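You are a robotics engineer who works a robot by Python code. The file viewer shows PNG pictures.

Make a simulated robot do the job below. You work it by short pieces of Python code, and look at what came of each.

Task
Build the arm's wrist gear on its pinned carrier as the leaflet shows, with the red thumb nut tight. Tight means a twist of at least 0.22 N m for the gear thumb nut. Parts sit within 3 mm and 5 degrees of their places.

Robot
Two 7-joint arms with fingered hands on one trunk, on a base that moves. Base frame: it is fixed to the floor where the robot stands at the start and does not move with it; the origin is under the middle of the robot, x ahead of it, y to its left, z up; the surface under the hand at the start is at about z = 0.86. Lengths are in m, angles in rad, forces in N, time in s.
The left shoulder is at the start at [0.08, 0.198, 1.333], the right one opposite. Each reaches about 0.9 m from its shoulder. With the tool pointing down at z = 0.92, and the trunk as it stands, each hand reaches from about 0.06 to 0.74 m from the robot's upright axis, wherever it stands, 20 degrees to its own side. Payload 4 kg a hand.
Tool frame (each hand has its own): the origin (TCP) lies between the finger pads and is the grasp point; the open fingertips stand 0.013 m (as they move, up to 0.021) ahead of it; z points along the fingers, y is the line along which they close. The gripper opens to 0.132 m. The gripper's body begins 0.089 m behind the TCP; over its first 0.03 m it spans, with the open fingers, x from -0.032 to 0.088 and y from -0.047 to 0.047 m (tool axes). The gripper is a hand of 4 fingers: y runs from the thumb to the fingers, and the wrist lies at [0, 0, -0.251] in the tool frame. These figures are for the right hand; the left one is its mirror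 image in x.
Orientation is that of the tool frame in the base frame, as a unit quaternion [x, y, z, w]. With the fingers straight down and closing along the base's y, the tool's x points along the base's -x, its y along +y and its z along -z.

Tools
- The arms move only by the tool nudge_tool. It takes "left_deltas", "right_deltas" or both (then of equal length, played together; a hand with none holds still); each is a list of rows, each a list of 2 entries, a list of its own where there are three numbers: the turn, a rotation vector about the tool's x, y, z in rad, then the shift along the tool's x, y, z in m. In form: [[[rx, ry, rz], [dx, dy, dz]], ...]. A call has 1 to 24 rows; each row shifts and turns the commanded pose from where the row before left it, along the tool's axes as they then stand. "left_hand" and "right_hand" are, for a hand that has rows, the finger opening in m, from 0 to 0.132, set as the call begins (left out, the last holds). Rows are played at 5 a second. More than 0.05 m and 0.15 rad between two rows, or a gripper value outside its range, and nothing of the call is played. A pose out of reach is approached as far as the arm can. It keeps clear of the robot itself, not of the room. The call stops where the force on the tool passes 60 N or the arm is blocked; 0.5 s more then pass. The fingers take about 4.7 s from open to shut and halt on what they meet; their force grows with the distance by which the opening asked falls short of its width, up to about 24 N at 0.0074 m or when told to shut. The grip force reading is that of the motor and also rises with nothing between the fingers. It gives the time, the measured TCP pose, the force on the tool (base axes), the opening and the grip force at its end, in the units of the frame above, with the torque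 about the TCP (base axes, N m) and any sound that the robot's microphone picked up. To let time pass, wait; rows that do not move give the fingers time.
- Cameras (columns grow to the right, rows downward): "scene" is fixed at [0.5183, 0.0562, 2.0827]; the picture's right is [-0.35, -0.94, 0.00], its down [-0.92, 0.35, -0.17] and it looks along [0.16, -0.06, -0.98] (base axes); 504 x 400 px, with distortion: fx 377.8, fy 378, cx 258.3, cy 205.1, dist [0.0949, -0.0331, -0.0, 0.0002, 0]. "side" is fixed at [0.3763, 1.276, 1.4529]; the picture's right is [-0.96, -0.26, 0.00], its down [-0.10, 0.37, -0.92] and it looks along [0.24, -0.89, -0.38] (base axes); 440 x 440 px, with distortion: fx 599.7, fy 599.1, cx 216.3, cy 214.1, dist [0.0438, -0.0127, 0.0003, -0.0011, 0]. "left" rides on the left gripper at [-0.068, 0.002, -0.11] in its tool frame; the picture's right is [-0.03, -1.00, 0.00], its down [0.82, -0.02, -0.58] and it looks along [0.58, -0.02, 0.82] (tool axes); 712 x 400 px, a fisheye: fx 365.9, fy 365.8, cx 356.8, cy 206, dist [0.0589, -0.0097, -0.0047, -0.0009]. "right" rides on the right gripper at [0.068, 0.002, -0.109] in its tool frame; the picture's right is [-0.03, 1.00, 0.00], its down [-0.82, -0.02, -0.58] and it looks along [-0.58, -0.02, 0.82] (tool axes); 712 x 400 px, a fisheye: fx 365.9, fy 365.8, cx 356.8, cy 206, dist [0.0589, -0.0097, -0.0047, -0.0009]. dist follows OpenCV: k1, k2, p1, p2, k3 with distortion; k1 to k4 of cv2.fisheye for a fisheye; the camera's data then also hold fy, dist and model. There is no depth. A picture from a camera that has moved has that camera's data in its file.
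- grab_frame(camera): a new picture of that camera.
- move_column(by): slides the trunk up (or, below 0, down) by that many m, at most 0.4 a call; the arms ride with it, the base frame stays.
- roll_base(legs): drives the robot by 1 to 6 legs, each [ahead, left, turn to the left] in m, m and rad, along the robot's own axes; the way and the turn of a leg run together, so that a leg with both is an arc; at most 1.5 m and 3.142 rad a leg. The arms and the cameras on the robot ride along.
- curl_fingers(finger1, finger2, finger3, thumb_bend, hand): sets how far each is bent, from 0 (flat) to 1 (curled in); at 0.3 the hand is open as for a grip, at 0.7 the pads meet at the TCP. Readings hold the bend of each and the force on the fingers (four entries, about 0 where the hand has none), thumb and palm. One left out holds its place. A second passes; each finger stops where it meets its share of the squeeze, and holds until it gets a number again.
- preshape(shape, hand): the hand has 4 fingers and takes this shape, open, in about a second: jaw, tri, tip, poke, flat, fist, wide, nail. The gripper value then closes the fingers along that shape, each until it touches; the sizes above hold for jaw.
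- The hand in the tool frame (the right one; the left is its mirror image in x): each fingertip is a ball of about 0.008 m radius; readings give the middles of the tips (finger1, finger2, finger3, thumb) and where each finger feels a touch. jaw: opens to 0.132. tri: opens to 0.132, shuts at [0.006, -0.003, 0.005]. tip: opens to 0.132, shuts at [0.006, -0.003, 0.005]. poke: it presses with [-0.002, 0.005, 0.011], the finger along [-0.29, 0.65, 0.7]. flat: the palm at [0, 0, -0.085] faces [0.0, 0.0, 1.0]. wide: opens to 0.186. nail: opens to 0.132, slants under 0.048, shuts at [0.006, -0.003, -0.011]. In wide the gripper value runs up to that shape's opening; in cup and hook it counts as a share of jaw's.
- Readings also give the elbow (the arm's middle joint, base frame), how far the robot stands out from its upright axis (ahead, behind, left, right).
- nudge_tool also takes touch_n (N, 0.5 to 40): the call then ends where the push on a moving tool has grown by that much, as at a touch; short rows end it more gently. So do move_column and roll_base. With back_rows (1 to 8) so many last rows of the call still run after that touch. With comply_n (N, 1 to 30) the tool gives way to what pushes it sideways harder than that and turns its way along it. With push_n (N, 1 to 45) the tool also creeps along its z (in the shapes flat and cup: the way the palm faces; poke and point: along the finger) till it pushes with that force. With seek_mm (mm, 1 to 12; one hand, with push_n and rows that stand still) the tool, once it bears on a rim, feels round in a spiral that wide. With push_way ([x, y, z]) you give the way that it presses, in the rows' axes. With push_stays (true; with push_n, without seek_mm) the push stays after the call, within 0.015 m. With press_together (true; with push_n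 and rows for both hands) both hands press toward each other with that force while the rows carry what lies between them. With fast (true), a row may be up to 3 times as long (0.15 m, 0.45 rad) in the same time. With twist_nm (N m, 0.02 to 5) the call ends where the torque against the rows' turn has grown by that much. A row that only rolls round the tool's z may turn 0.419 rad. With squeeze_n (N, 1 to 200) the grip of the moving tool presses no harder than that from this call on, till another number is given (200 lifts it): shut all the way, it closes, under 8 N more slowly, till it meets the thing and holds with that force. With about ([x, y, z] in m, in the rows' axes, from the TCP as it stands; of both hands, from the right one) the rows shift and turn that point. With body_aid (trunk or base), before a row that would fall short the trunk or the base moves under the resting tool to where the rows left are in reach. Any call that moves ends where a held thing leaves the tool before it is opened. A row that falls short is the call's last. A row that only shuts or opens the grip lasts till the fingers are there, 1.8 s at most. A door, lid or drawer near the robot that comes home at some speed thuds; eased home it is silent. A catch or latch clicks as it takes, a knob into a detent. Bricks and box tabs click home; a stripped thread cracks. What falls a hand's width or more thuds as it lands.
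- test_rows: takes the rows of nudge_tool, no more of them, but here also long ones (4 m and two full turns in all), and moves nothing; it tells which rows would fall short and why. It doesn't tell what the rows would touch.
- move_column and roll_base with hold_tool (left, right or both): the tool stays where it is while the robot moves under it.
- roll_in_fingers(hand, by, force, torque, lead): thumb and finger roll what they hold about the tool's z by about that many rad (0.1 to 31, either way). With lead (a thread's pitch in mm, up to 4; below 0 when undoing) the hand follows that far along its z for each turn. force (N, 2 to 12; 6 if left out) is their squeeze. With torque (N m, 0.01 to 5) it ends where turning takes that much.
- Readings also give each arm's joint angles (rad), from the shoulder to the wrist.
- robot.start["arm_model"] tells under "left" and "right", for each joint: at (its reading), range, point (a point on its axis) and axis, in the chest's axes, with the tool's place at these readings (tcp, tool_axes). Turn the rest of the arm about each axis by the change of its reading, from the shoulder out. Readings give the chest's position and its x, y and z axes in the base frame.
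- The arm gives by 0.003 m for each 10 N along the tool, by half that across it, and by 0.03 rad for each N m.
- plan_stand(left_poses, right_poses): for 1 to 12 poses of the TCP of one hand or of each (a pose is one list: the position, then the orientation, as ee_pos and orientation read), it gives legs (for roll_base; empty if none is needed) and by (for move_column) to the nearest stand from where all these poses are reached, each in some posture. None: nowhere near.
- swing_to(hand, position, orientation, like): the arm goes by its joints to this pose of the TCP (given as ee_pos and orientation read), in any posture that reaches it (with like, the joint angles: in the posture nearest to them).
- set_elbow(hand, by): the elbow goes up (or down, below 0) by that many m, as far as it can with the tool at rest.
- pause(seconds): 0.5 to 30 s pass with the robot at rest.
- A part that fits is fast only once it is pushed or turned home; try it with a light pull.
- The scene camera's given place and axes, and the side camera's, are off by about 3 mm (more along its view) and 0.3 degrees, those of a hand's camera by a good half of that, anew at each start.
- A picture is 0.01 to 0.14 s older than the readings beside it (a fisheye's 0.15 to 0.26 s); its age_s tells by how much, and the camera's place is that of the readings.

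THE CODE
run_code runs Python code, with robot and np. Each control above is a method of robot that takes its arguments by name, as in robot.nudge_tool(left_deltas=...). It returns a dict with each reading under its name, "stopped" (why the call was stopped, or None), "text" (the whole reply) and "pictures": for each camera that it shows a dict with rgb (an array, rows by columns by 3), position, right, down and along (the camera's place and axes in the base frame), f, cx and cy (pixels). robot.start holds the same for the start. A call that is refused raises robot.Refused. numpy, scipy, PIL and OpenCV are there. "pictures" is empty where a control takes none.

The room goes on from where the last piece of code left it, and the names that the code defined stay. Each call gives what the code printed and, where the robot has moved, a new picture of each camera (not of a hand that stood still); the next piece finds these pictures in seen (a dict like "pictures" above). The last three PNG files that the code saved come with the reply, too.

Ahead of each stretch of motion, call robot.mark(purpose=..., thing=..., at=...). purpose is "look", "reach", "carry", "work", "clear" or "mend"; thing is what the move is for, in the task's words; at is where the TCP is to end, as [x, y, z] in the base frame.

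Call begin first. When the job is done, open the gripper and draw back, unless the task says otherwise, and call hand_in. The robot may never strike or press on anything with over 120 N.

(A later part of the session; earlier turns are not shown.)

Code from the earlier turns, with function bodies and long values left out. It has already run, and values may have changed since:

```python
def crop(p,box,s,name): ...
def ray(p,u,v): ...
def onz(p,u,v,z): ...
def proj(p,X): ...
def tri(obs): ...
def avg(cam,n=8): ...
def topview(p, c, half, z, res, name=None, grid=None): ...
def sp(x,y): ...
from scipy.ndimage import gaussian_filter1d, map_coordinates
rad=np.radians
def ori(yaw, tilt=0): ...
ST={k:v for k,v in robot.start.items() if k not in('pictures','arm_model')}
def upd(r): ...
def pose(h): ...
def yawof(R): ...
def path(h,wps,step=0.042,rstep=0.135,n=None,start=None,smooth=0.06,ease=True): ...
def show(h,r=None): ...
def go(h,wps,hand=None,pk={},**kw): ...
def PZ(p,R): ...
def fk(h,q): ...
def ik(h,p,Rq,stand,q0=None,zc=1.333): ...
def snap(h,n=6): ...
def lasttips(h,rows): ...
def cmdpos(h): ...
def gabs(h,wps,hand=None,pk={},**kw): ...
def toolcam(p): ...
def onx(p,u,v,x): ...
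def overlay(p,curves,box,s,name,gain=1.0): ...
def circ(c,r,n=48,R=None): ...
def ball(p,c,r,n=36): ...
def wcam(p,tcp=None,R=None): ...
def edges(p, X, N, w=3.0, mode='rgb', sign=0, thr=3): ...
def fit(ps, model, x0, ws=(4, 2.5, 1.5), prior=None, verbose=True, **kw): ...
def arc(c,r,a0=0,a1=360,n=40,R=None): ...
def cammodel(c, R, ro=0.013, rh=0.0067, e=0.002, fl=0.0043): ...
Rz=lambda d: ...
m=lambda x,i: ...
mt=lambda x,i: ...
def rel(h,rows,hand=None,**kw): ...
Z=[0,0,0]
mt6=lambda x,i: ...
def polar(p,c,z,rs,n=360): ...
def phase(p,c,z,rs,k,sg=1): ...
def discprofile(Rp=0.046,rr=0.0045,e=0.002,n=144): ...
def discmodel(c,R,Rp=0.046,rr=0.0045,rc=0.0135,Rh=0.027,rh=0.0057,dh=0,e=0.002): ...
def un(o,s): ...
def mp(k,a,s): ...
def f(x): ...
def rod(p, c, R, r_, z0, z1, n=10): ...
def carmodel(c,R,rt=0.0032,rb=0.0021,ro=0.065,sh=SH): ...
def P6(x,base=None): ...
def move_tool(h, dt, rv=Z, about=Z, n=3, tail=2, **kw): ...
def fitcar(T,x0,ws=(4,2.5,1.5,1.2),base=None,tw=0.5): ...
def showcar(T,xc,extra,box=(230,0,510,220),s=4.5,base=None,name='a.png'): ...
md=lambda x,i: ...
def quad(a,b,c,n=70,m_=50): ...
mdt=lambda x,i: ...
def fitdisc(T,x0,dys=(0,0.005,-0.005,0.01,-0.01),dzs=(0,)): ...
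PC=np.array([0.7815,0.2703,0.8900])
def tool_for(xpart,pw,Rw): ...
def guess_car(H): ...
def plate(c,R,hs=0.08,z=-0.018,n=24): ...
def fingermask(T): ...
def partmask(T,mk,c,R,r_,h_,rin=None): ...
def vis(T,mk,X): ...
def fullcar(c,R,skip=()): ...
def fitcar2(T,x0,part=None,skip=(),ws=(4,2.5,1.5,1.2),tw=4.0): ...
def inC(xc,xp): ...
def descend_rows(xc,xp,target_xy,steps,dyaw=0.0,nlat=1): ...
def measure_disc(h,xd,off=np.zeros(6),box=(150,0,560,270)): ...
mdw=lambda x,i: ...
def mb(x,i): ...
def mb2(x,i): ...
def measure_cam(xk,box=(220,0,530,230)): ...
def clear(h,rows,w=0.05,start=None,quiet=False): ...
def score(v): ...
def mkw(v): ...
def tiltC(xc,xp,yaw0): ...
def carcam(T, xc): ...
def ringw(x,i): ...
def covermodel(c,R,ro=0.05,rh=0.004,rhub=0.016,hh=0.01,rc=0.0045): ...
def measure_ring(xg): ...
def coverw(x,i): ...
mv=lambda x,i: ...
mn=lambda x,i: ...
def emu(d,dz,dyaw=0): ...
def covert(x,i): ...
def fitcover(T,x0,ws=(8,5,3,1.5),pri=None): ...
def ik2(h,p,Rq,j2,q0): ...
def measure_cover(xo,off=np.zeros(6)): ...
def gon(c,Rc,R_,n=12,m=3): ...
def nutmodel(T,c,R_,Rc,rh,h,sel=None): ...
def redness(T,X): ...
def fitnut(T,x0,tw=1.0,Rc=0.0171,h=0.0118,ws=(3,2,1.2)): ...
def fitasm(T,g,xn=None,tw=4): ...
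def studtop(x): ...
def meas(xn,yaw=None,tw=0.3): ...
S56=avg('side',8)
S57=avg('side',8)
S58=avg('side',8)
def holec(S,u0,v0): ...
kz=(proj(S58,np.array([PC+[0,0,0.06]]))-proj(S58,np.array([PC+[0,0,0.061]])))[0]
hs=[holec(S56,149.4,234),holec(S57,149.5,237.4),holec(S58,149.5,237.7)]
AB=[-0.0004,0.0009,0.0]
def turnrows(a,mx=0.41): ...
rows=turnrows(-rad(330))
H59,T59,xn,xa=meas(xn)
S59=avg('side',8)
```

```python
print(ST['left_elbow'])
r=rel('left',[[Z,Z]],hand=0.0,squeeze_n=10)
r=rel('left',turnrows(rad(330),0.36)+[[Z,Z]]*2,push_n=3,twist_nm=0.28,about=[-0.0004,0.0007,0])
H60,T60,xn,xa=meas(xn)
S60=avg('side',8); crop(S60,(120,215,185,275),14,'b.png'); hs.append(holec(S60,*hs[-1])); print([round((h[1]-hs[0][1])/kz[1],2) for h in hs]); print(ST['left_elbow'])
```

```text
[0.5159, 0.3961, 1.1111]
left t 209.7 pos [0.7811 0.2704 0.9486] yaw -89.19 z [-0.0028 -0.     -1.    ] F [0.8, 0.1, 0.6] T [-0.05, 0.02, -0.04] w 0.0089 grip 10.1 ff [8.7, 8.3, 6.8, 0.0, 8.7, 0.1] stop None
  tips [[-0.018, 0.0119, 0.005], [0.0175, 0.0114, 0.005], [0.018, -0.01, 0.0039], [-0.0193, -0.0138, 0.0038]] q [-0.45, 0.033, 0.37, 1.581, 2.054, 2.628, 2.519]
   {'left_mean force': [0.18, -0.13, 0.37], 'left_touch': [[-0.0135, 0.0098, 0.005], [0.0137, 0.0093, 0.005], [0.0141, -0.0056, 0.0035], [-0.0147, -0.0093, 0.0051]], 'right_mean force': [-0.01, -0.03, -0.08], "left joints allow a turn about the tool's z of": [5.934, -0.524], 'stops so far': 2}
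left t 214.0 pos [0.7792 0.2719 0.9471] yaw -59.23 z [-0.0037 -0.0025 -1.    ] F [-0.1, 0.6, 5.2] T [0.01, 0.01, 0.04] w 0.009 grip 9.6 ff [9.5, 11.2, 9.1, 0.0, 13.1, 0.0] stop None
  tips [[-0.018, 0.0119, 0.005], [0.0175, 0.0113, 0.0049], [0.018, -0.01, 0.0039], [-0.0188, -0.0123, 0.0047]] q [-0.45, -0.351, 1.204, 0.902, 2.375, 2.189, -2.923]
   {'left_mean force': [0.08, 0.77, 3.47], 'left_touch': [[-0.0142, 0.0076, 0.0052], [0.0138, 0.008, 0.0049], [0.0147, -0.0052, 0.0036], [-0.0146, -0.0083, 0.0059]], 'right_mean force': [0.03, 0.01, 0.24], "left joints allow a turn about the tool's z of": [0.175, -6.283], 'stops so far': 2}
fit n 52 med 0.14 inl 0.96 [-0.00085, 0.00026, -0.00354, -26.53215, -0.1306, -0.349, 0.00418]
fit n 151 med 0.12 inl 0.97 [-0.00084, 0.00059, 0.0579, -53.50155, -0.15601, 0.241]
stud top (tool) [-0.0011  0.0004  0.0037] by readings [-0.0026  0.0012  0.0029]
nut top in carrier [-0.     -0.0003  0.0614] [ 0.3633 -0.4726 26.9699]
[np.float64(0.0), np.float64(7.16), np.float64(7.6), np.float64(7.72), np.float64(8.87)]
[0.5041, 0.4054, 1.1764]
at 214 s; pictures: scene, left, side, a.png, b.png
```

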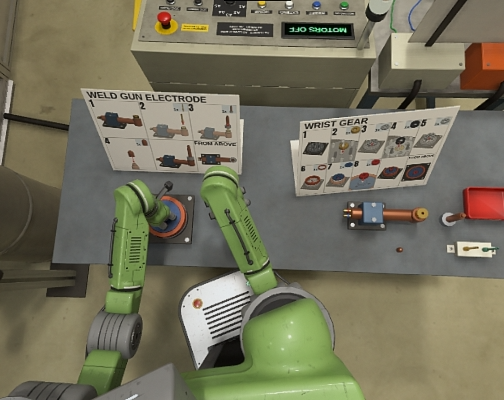

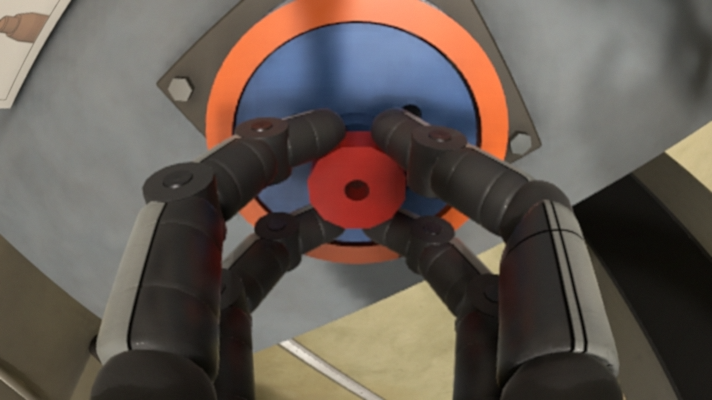

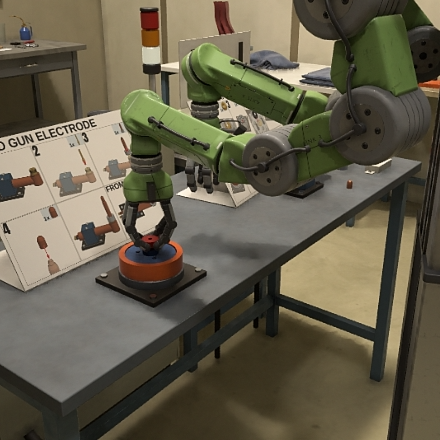

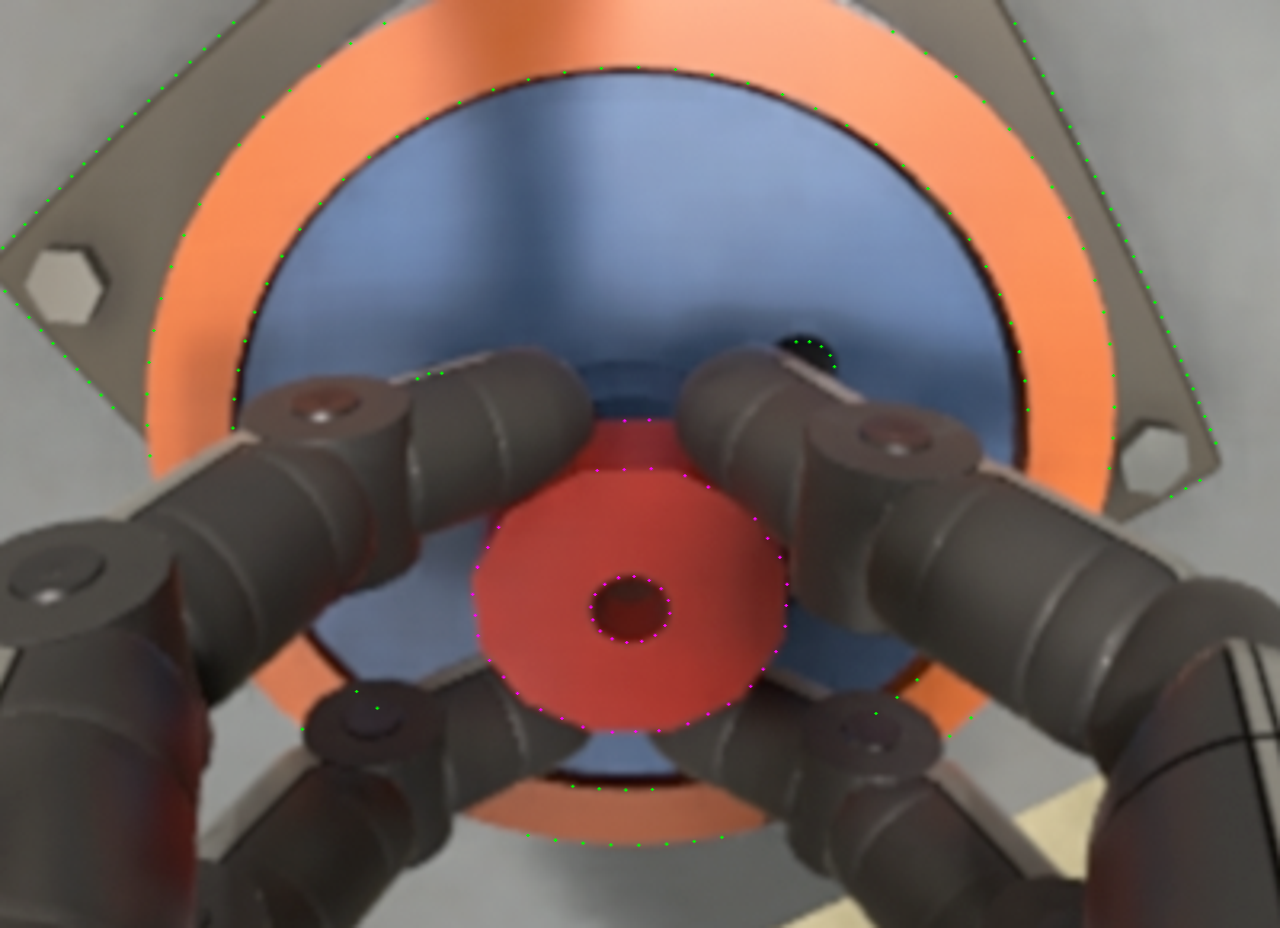

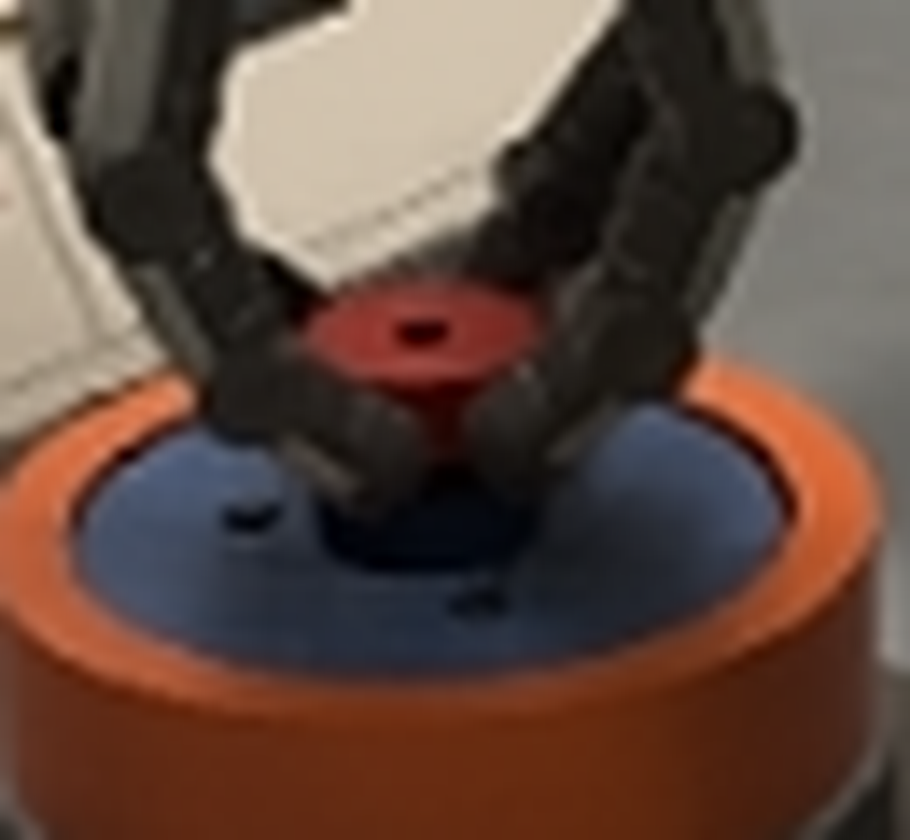

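```python
def stroke(up,mx=0.36,tw=0.13):
    global xn,xa,H61,T61,S61
    r=rel('left',[[Z,Z]],hand=0.03)
    rows=turnrows(-rad(330))
    for k in range(len(rows)): rows[k][1]=[0,0,-up/len(rows)]
    r=rel('left',rows,about=[-0.0004,0.0007,0]); assert ST['stopped'] is None
    r=rel('left',[[Z,Z]],hand=0.0,squeeze_n=9)
    rows=turnrows(rad(330),mx)
    for k in range(len(rows)): rows[k][1]=[0,0,rows[k][0][2]*0.00125/(2*np.pi)]
    r=rel('left',rows+[[Z,Z]]*2,twist_nm=tw,about=[-0.0004,0.0007,0])
    H61,T61,xn,xa=meas(np.r_[xn[:2],-0.0005,xn[3:]])
    S61=avg('side',8); crop(S61,(120,215,185,275),14,'b.png'); hs.append(holec(S61,*hs[-1])); print([round((h[1]-hs[0][1])/kz[1],2) for h in hs]); return r
r=stroke(0.0035)
```

```text
left t 215.8 pos [0.779  0.272  0.9469] yaw -59.23 z [-0.0072 -0.0005 -1.    ] F [0.6, -0.4, 0.4] T [0.0, 0.0, 0.0] w 0.031 grip 0.0 ff [0.1, 0.0, 0.1, 0.0, 0.1, 0.0] stop None
  tips [[-0.0173, 0.0238, 0.0054], [0.0178, 0.0234, 0.0047], [0.0173, -0.0236, 0.0052], [-0.0185, -0.0233, 0.0053]] q [-0.45, -0.353, 1.204, 0.902, 2.374, 2.19, -2.925]
   {'left_mean force': [0.0, 0.23, 1.21], 'right_mean force': [-0.11, -0.01, -0.08], "left joints allow a turn about the tool's z of": [0.175, -6.283], 'stops so far': 2}
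left t 219.4 pos [0.7798 0.2696 0.9483] yaw -88.54 z [ 0.0015 -0.0042 -1.    ] F [0.2, -0.3, -0.6] T [0.02, 0.0, -0.01] w 0.0312 grip 0.1 ff [0.0, 0.1, 0.0, 0.0, 0.0, 0.0] stop None
  tips [[-0.0182, 0.0224, 0.0044], [0.0178, 0.0234, 0.0047], [0.0173, -0.0236, 0.0052], [-0.0185, -0.0233, 0.0053]] q [-0.45, 0.068, 0.297, 1.634, 2.037, 2.651, 2.512]
   {"left joints allow a turn about the tool's z of": [5.934, -0.524], 'stops so far': 2}
left t 221.7 pos [0.78   0.2694 0.9482] yaw -88.87 z [ 0.     -0.0028 -1.    ] F [1.6, -2.6, -0.4] T [-0.01, -0.01, 0.0] w 0.0074 grip 9.0 ff [12.6, 6.7, 10.9, 0.1, 5.6, 0.0] stop None
  tips [[-0.0184, 0.0105, 0.0053], [0.0177, 0.0109, 0.0043], [0.0175, -0.0105, 0.006], [-0.0189, -0.0102, 0.0039]] q [-0.452, 0.068, 0.297, 1.632, 2.039, 2.649, 2.508]
   {'left_mean force': [0.19, -0.38, 0.7], 'left_touch': [[-0.0139, 0.0083, 0.0051], [0.0131, 0.0094, 0.0041], [0.0145, -0.0094, 0.0055], [-0.0137, -0.008, 0.0037]], 'right_mean force': [0.03, -0.03, 0.07], "left joints allow a turn about the tool's z of": [5.934, -0.524], 'stops so far': 2}
left t 225.6 pos [0.7797 0.2707 0.9474] yaw -59.08 z [ 0.002   0.0035 -1.    ] F [3.7, -0.7, 1.4] T [0.0, -0.02, 0.05] w 0.0074 grip 9.5 ff [14.3, 7.6, 10.9, 0.0, 6.5, 0.0] stop None
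  tips [[-0.0184, 0.0105, 0.0053], [0.0177, 0.0109, 0.0043], [0.0175, -0.0105, 0.006], [-0.0189, -0.0102, 0.0039]] q [-0.456, -0.347, 1.178, 0.927, 2.368, 2.187, -2.92]
   {'left_mean force': [2.75, -0.38, 0.97], 'left_touch': [[-0.0148, 0.0075, 0.006], [0.0136, 0.0081, 0.0042], [0.0141, -0.0076, 0.0062], [-0.0143, -0.0069, 0.0039]], 'right_mean force': [-0.09, -0.01, -0.23], "left joints allow a turn about the tool's z of": [0.175, -6.283], 'stops so far': 2}
fit n 43 med 0.11 inl 0.95 [0.00042, 0.00017, -0.00143, -31.18181, 0.22203, -0.2186, 0.00422]
fit n 148 med 0.17 inl 0.98 [2e-05, 0.0001, 0.05848, -54.04962, 0.23601, 0.11049]
stud top (tool) [-0.0001  0.0003  0.0043] by readings [-0.0013  0.0013  0.0032]
nut top in carrier [-0.0002 -0.0005  0.0599] [ 0.2347 -0.2343 22.8671]
[np.float64(0.0), np.float64(7.16), np.float64(7.6), np.float64(7.72), np.float64(8.87), np.float64(10.18)]
at 226 s; pictures: scene, side, a.png, b.png
```

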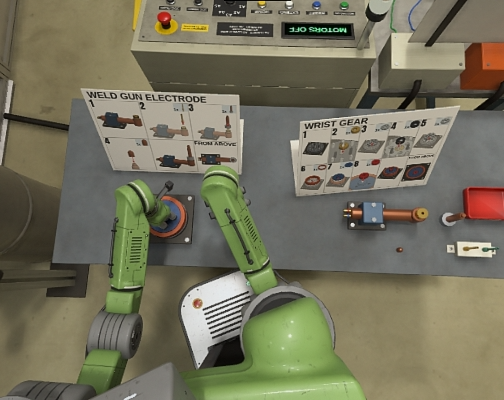

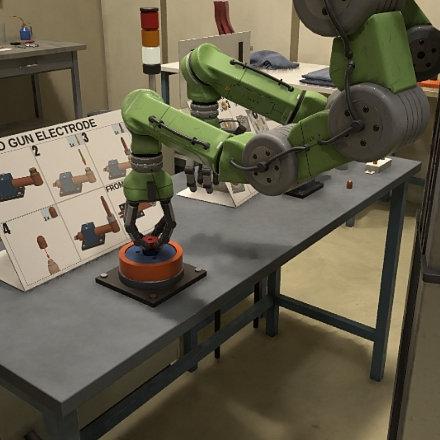

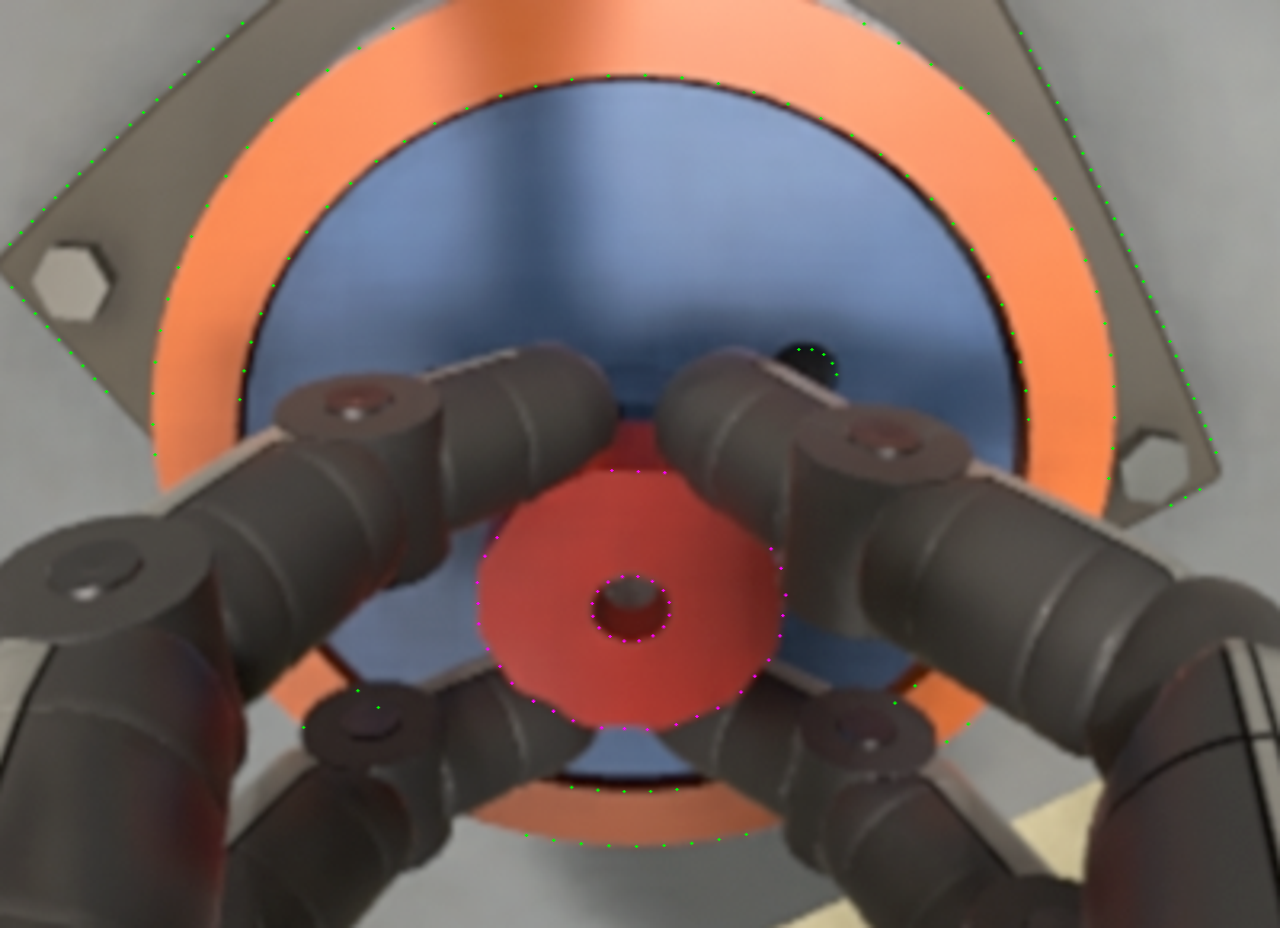

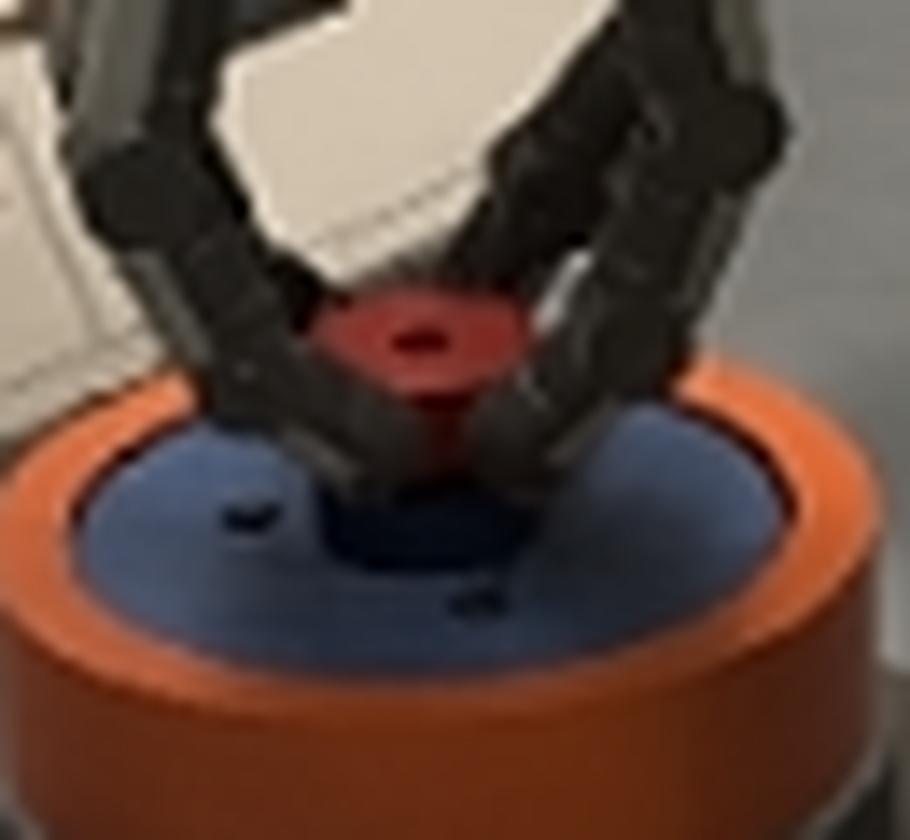

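```python
def stroke(up,lat=(0,0),mx=0.36,tw=0.13):
    global xn,xa,H61,T61,S61
    ab=[-0.0002,0.0003,0]
    r=rel('left',[[Z,Z]],hand=0.03)
    rows=turnrows(-rad(330)); rows[0][0][2]+=0.07; rows[1][0][2]-=0.02; rows[-1][0][2]-=0.05
    rows[0][1]=pose('left')[1].inv().apply([lat[0],lat[1],up]).tolist()
    r=rel('left',rows,about=ab); assert ST['stopped'] is None
    r=rel('left',[[Z,Z]],hand=0.0,squeeze_n=9)
    rows=turnrows(rad(330),mx)
    for k in range(len(rows)): rows[k][1]=[0,0,rows[k][0][2]*0.00125/(2*np.pi)]
    r=rel('left',rows+[[Z,Z]]*2,twist_nm=tw,about=ab)
    H61,T61,xn,xa=meas(np.r_[xn[:2],-0.0005,xn[3:]])
    S61=avg('side',8); crop(S61,(120,215,185,275),14,'b.png'); hs.append(holec(S61,*hs[-1])); print([round(float((h[1]-hs[0][1])/kz[1]),2) for h in hs]); return r
r=stroke(0.0012,(0.0004,0),mx=0.31)
```

```text
left t 226.9 pos [0.7796 0.269  0.9466] yaw -58.92 z [-0.0008  0.0027 -1.    ] F [-0.3, 0.2, -0.2] T [-0.03, 0.02, 0.02] w 0.0304 grip 0.0 ff [0.0, 0.1, 0.1, 0.0, 0.1, 0.1] stop None
  tips [[-0.0178, 0.0243, 0.0056], [0.0175, 0.0228, 0.0043], [0.018, -0.0224, 0.0056], [-0.0177, -0.0231, 0.0052]] q [-0.456, -0.346, 1.176, 0.927, 2.368, 2.189, -2.916]
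   {'left_mean force': [1.39, -0.32, -0.08], 'right_mean force': [-0.23, -0.02, -0.19], "left joints allow a turn about the tool's z of": [0.175, -6.283], 'stops so far': 2}
left t 230.5 pos [0.7805 0.2706 0.9474] yaw -88.95 z [-0.0057 -0.0001 -1.    ] F [0.2, 0.3, 0.1] T [-0.01, 0.0, -0.02] w 0.0303 grip 0.0 ff [0.1, 0.0, 0.0, 0.0, 0.1, 0.1] stop None
  tips [[-0.0179, 0.0226, 0.0047], [0.0175, 0.0228, 0.0043], [0.018, -0.0224, 0.0056], [-0.0177, -0.0231, 0.0052]] q [-0.45, 0.075, 0.283, 1.625, 2.051, 2.632, 2.522]
   {"left joints allow a turn about the tool's z of": [5.934, -0.524], 'stops so far': 2}
left t 232.2 pos [0.7808 0.2708 0.9471] yaw -89.03 z [-0.0043  0.0042 -1.    ] F [0.8, 0.4, -0.5] T [-0.02, -0.03, -0.01] w 0.0125 grip 6.2 ff [5.7, 3.8, 4.1, 0.0, 4.7, 0.0] stop None
  tips [[-0.0176, 0.0141, 0.0051], [0.0176, 0.0094, 0.0035], [0.0178, -0.012, 0.0037], [-0.0196, -0.0134, 0.0051]] q [-0.449, 0.075, 0.283, 1.625, 2.053, 2.63, 2.517]
   {'left_mean force': [0.27, -0.17, -0.11], 'left_touch': [[-0.0142, 0.009, 0.0055], [0.0141, 0.0063, 0.004], [0.0132, -0.0088, 0.0042], [-0.0146, -0.0101, 0.0049]], 'right_mean force': [0.11, -0.02, -0.05], "left joints allow a turn about the tool's z of": [5.934, -0.524], 'stops so far': 2}
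left t 237.1 pos [0.7802 0.2733 0.9465] yaw -58.82 z [-0.0008  0.0027 -1.    ] F [0.6, 2.3, -0.9] T [0.0, -0.03, 0.03] w 0.0113 grip 8.7 ff [8.4, 7.1, 6.0, 0.0, 9.6, 0.1] stop None
  tips [[-0.0176, 0.0124, 0.0053], [0.0177, 0.0067, 0.0036], [0.0179, -0.0094, 0.005], [-0.0187, -0.013, 0.004]] q [-0.452, -0.326, 1.126, 0.972, 2.353, 2.213, -2.93]
   {'left_mean force': [0.81, 2.1, 0.07], 'left_touch': [[-0.0145, 0.0092, 0.0045], [0.0142, 0.0037, 0.0041], [0.0131, -0.0095, 0.0028], [-0.0139, -0.0099, 0.0037]], 'right_mean force': [-0.18, -0.16, -0.07], "left joints allow a turn about the tool's z of": [0.175, -6.283], 'stops so far': 2}
fit n 49 med 0.17 inl 0.92 [-0.00132, -0.00057, -0.00158, -25.9497, 0.28581, -0.60328, 0.00419]
fit n 148 med 0.11 inl 0.96 [-0.00147, -0.0006, 0.05747, -53.87328, 0.21238, 0.16689]
stud top (tool) [-0.0016 -0.0004  0.0033] by readings [-0.0032 -0.0004  0.0023]
nut top in carrier [-0.     -0.0004  0.0591] [ 0.4422 -0.6442 27.9216]
[0.0, 7.16, 7.6, 7.72, 8.87, 10.18, 11.06]
at 237 s; pictures: scene, left, side, a.png, b.png
```

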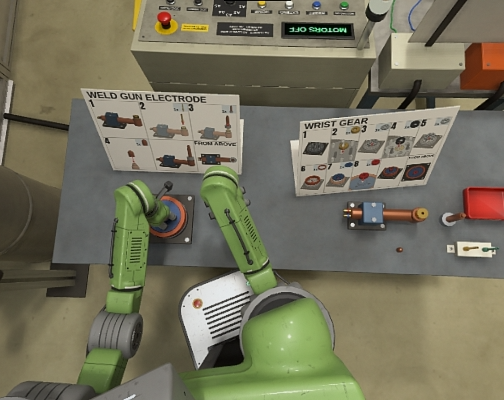

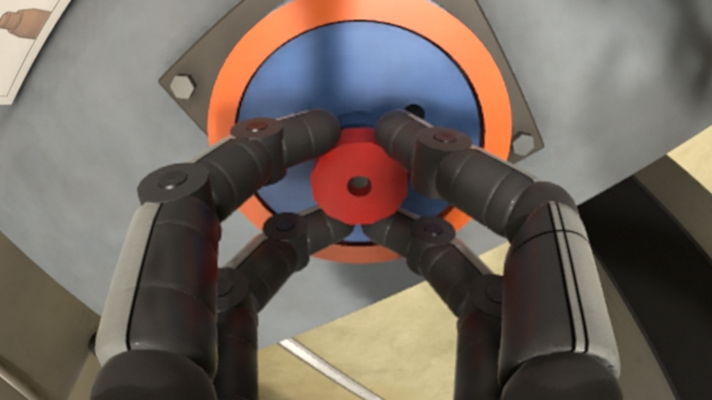

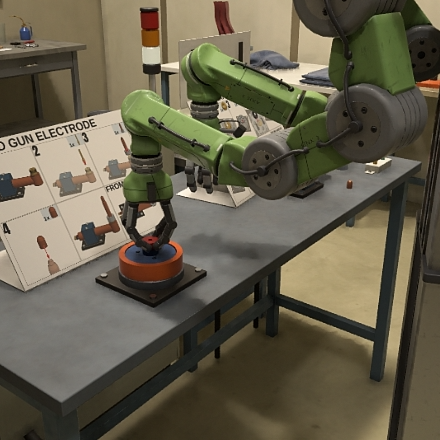

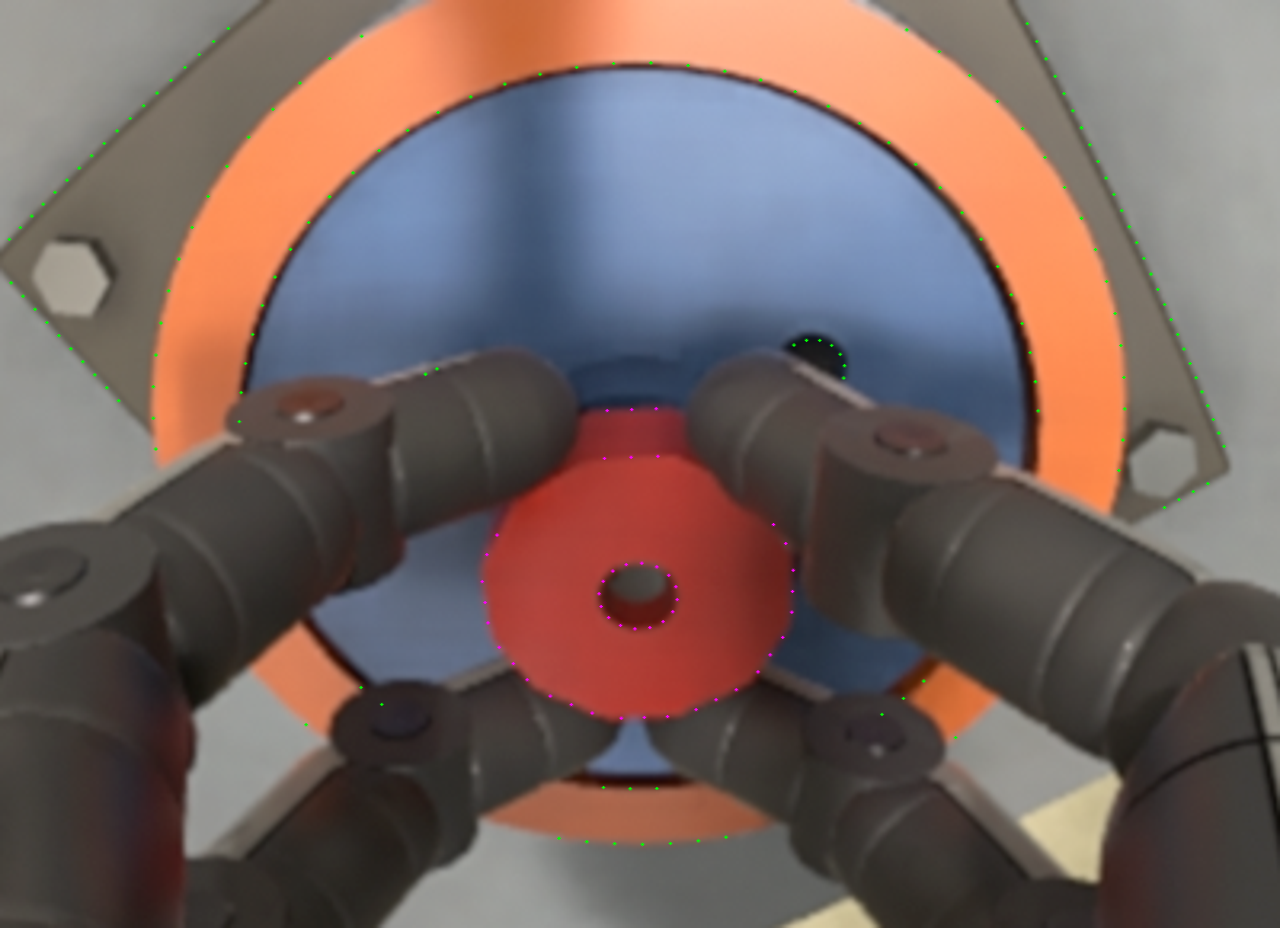

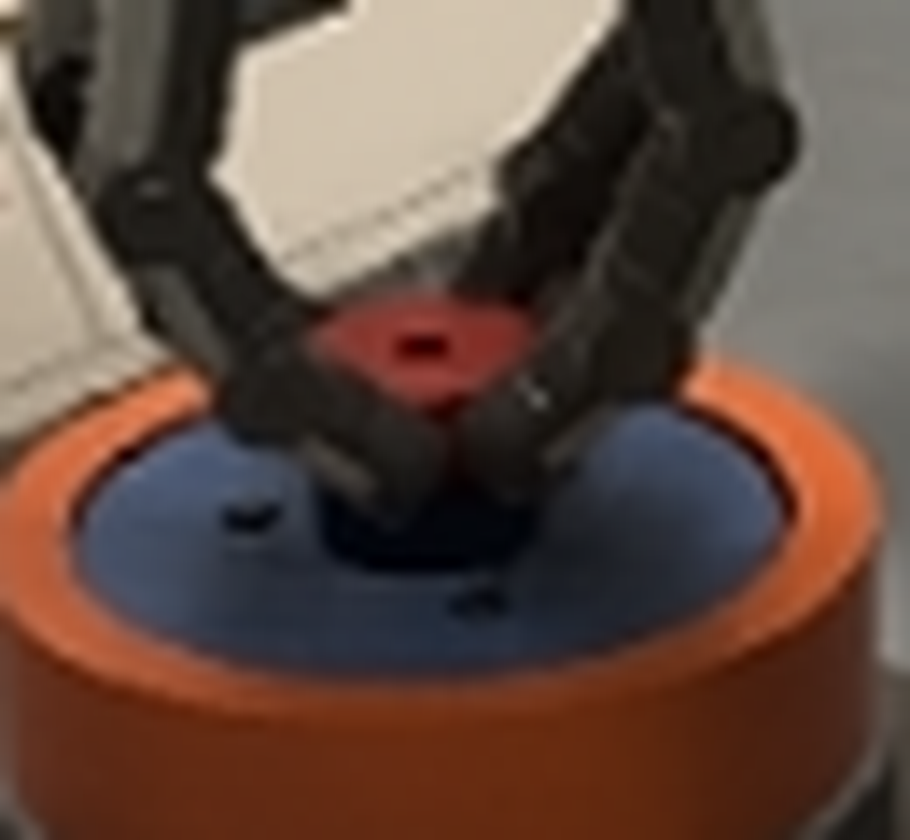

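```python
r=stroke(0.0015,(0.0,-0.001),mx=0.275,tw=0.12)
```

```text
left t 238.6 pos [0.7797 0.2703 0.9471] yaw -58.67 z [-0.0008  0.0027 -1.    ] F [-0.4, -0.2, -0.5] T [-0.01, 0.01, -0.01] w 0.0289 grip 0.0 ff [0.1, 0.1, 0.1, 0.0, 0.0, 0.0] stop None
  tips [[-0.018, 0.0231, 0.0051], [0.0182, 0.0224, 0.0059], [0.0183, -0.0232, 0.0056], [-0.0183, -0.0227, 0.0041]] q [-0.452, -0.325, 1.127, 0.972, 2.353, 2.217, -2.932]
   {'left_mean force': [0.26, 1.46, 0.04], 'right_mean force': [-0.19, 0.11, -0.09], "left joints allow a turn about the tool's z of": [0.175, -6.283], 'stops so far': 2}
left t 242.3 pos [0.7809 0.2687 0.9488] yaw -88.87 z [ 0.  0. -1.] F [-0.5, -1.3, 0.3] T [0.02, -0.02, -0.02] w 0.0291 grip 0.0 ff [0.0, 0.1, 0.1, 0.0, 0.0, 0.0] stop None
  tips [[-0.018, 0.0231, 0.0051], [0.0182, 0.0224, 0.0059], [0.0183, -0.0232, 0.0056], [-0.0175, -0.0231, 0.0058]] q [-0.456, 0.094, 0.243, 1.653, 2.051, 2.63, 2.527]
   {"left joints allow a turn about the tool's z of": [5.934, -0.524], 'stops so far': 2}
left t 243.8 pos [0.7806 0.2693 0.9483] yaw -88.87 z [-0.0029  0.0028 -1.    ] F [-0.3, 1.1, 0.0] T [-0.01, 0.03, -0.05] w 0.0073 grip 9.0 ff [6.6, 8.7, 6.2, 0.1, 8.2, 0.1] stop None
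  tips [[-0.018, 0.0118, 0.0045], [0.0177, 0.0124, 0.0051], [0.0177, -0.0119, 0.0047], [-0.019, -0.0106, 0.0048]] q [-0.454, 0.093, 0.244, 1.651, 2.049, 2.634, 2.524]
   {'left_mean force': [-0.14, 0.06, 0.15], 'left_touch': [[-0.0132, 0.0078, 0.0055], [0.0153, 0.0084, 0.0046], [0.0142, -0.0078, 0.0054], [-0.0149, -0.0059, 0.0049]], 'right_mean force': [0.01, 0.09, -0.16], "left joints allow a turn about the tool's z of": [5.934, -0.524], 'stops so far': 2}
left t 247.8 pos [0.7798 0.2692 0.9476] yaw 22.49 z [-0.0031  0.0055 -1.    ] F [-1.9, 1.8, -0.2] T [0.01, -0.07, -0.19] w 0.0054 grip 8.9 ff [13.3, 9.4, 16.8, 0.0, 12.9, 0.0] stop stopped in row 18 (left hand): the torque grew by the amount asked; the commanded pose is now the measured one
  tips [[-0.0181, 0.0125, 0.0051], [0.0179, 0.0083, 0.006], [0.0169, -0.0088, 0.0043], [-0.0212, -0.0081, 0.0041]] q [-0.456, -0.218, 0.89, 1.175, 2.265, 2.349, -1.599]
   {'left_touch': [[-0.0153, 0.0088, 0.0048], [0.0134, 0.0059, 0.0049], [0.0141, -0.0081, 0.0037], [-0.016, -0.006, 0.0055]], "left joints allow a turn about the tool's z of": [1.571, -4.887], 'stops so far': 2, 'stopped in row 18 (left hand)': 'the torque grew by the amount asked; the commanded pose is now the measured one'}
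fit n 37 med 0.20 inl 0.76 [-0.00033, -4e-05, -0.00049, -26.37196, 0.07671, 0.65007, 0.00424]
fit n 149 med 0.11 inl 0.95 [-0.0007, -0.00059, 0.05711, -135.22062, 0.10704, -0.12545]
stud top (tool) [-0.0006 -0.0005  0.0029] by readings [-0.002   0.0003  0.0034]
nut top in carrier [-0.0001 -0.0005  0.0576] [ -0.8884   0.1798 108.8475]
[0.0, 7.16, 7.6, 7.72, 8.87, 10.18, 11.06, 10.41]
at 248 s; pictures: scene, left, side, a.png, b.png
```

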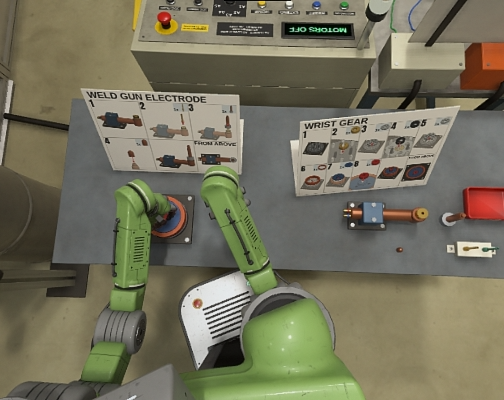

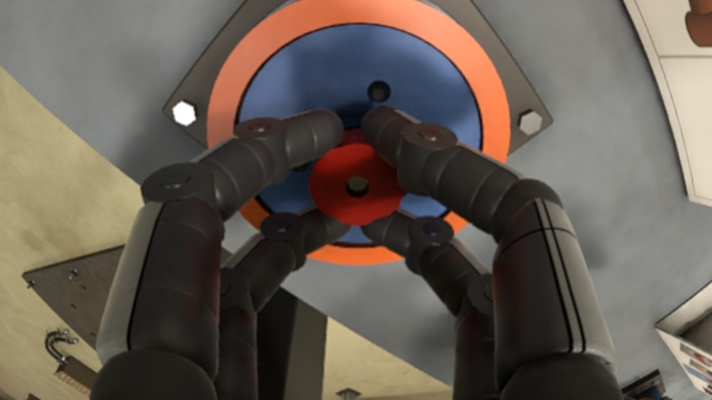

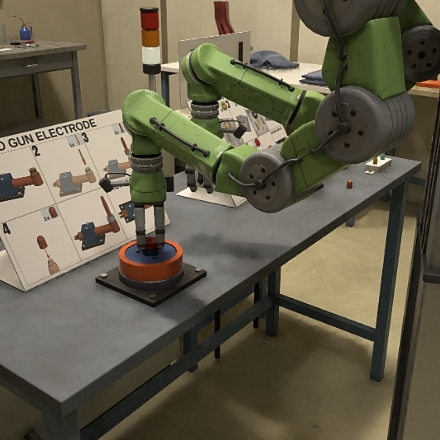

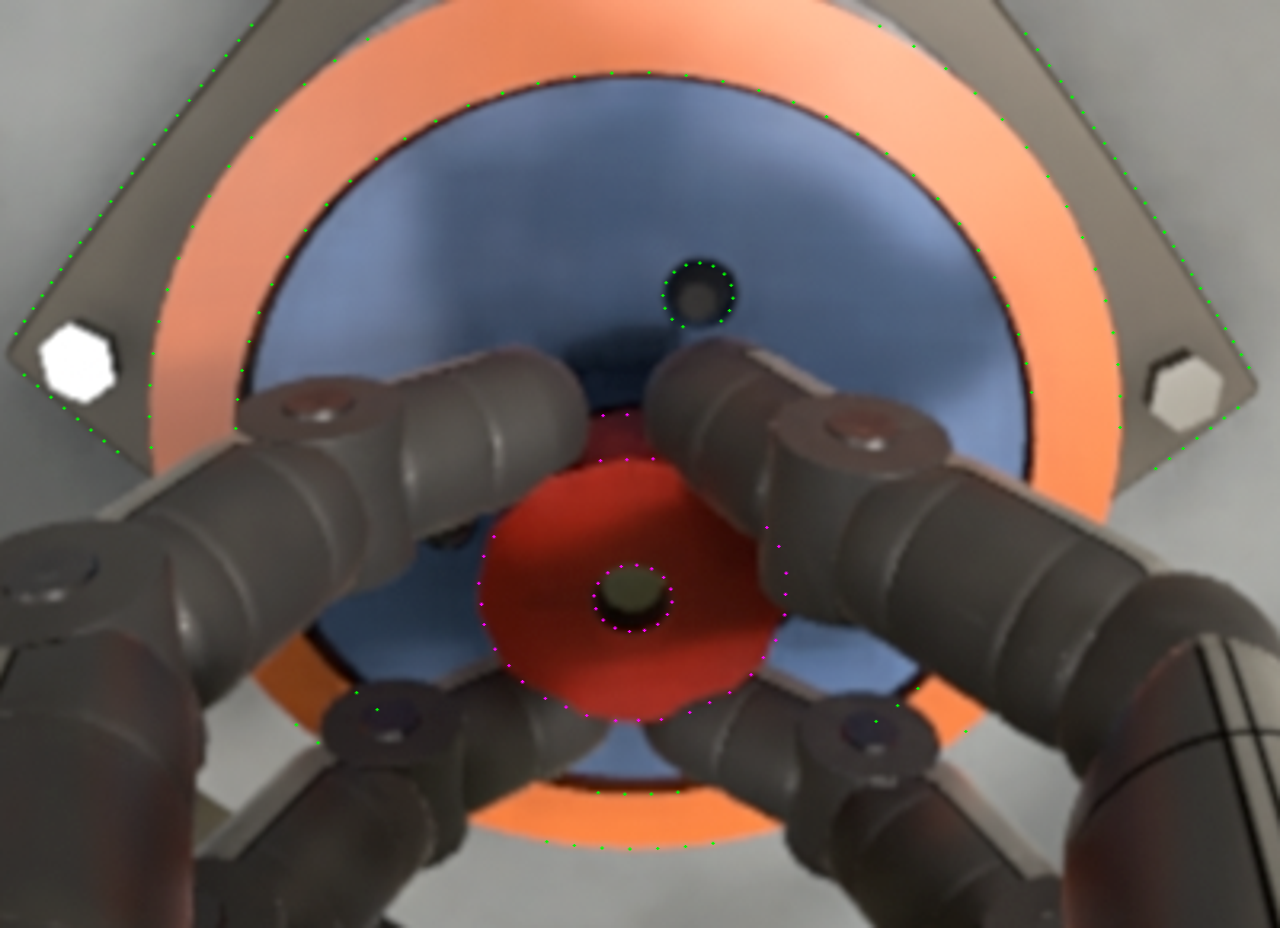

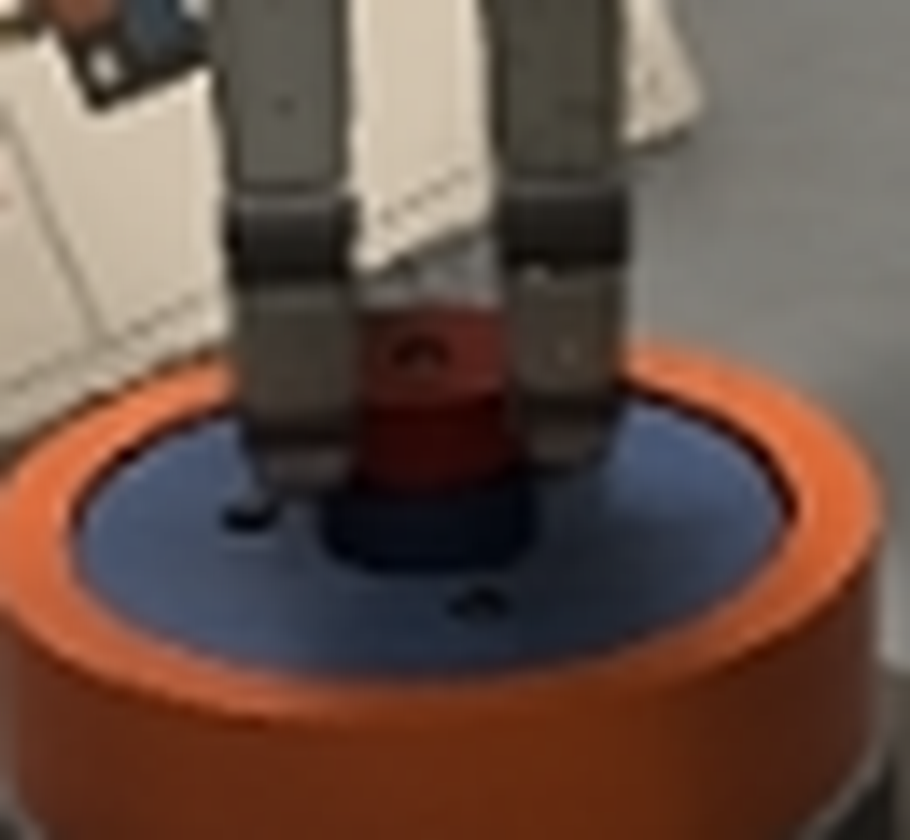

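```python
def tq(n=8):
    v=np.array([robot.grab_frame(camera='left').get('left_ft_torque',[np.nan]*3) for _ in range(n)]); return v.mean(0),v.std(0)
print(tq())
r=rel('left',[[[0,0,0.025],Z]]*6+[[Z,Z]]*2,twist_nm=0.55,squeeze_n=12)
print(tq())
H62,T62,xn,xa=meas(xn)
```

```text
(array([nan, nan, nan]), array([nan, nan, nan]))
left t 249.5 pos [0.7799 0.2694 0.9473] yaw 14.36 z [-0.0022  0.0017 -1.    ] F [-2.7, 2.7, 0.5] T [0.07, -0.01, 0.03] w 0.004 grip 11.9 ff [13.9, 20.2, 10.8, 0.0, 17.0, 0.0] stop None
  tips [[-0.0181, 0.0125, 0.0051], [0.0185, 0.0074, 0.004], [0.0169, -0.0088, 0.0043], [-0.0211, -0.0072, 0.0037]] q [-0.454, -0.227, 0.909, 1.157, 2.278, 2.335, -1.731]
   {'left_mean force': [-2.97, 1.96, 0.18], 'left_touch': [[-0.0142, 0.0116, 0.0053], [0.0146, 0.0051, 0.0044], [0.0131, -0.0072, 0.0035], [-0.0166, -0.0036, 0.004]], 'right_mean force': [-0.13, -0.2, -0.05], "left joints allow a turn about the tool's z of": [1.396, -4.887], 'stops so far': 2}
(array([nan, nan, nan]), array([nan, nan, nan]))
fit n 37 med 0.14 inl 0.95 [-0.00015, 0.00012, -0.00076, -36.06502, -0.22117, -0.17176, 0.00411]
fit n 155 med 0.11 inl 0.95 [-0.00084, -0.00046, 0.05684, -127.28599, -0.0027, -0.20373]
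stud top (tool) [-0.0006 -0.0005  0.0026] by readings [-0.0018  0.0005  0.0031]
nut top in carrier [-0.0002 -0.0007  0.0576] [-0.      0.246  91.2204]
at 250 s; pictures: scene, left, side, a.png
```

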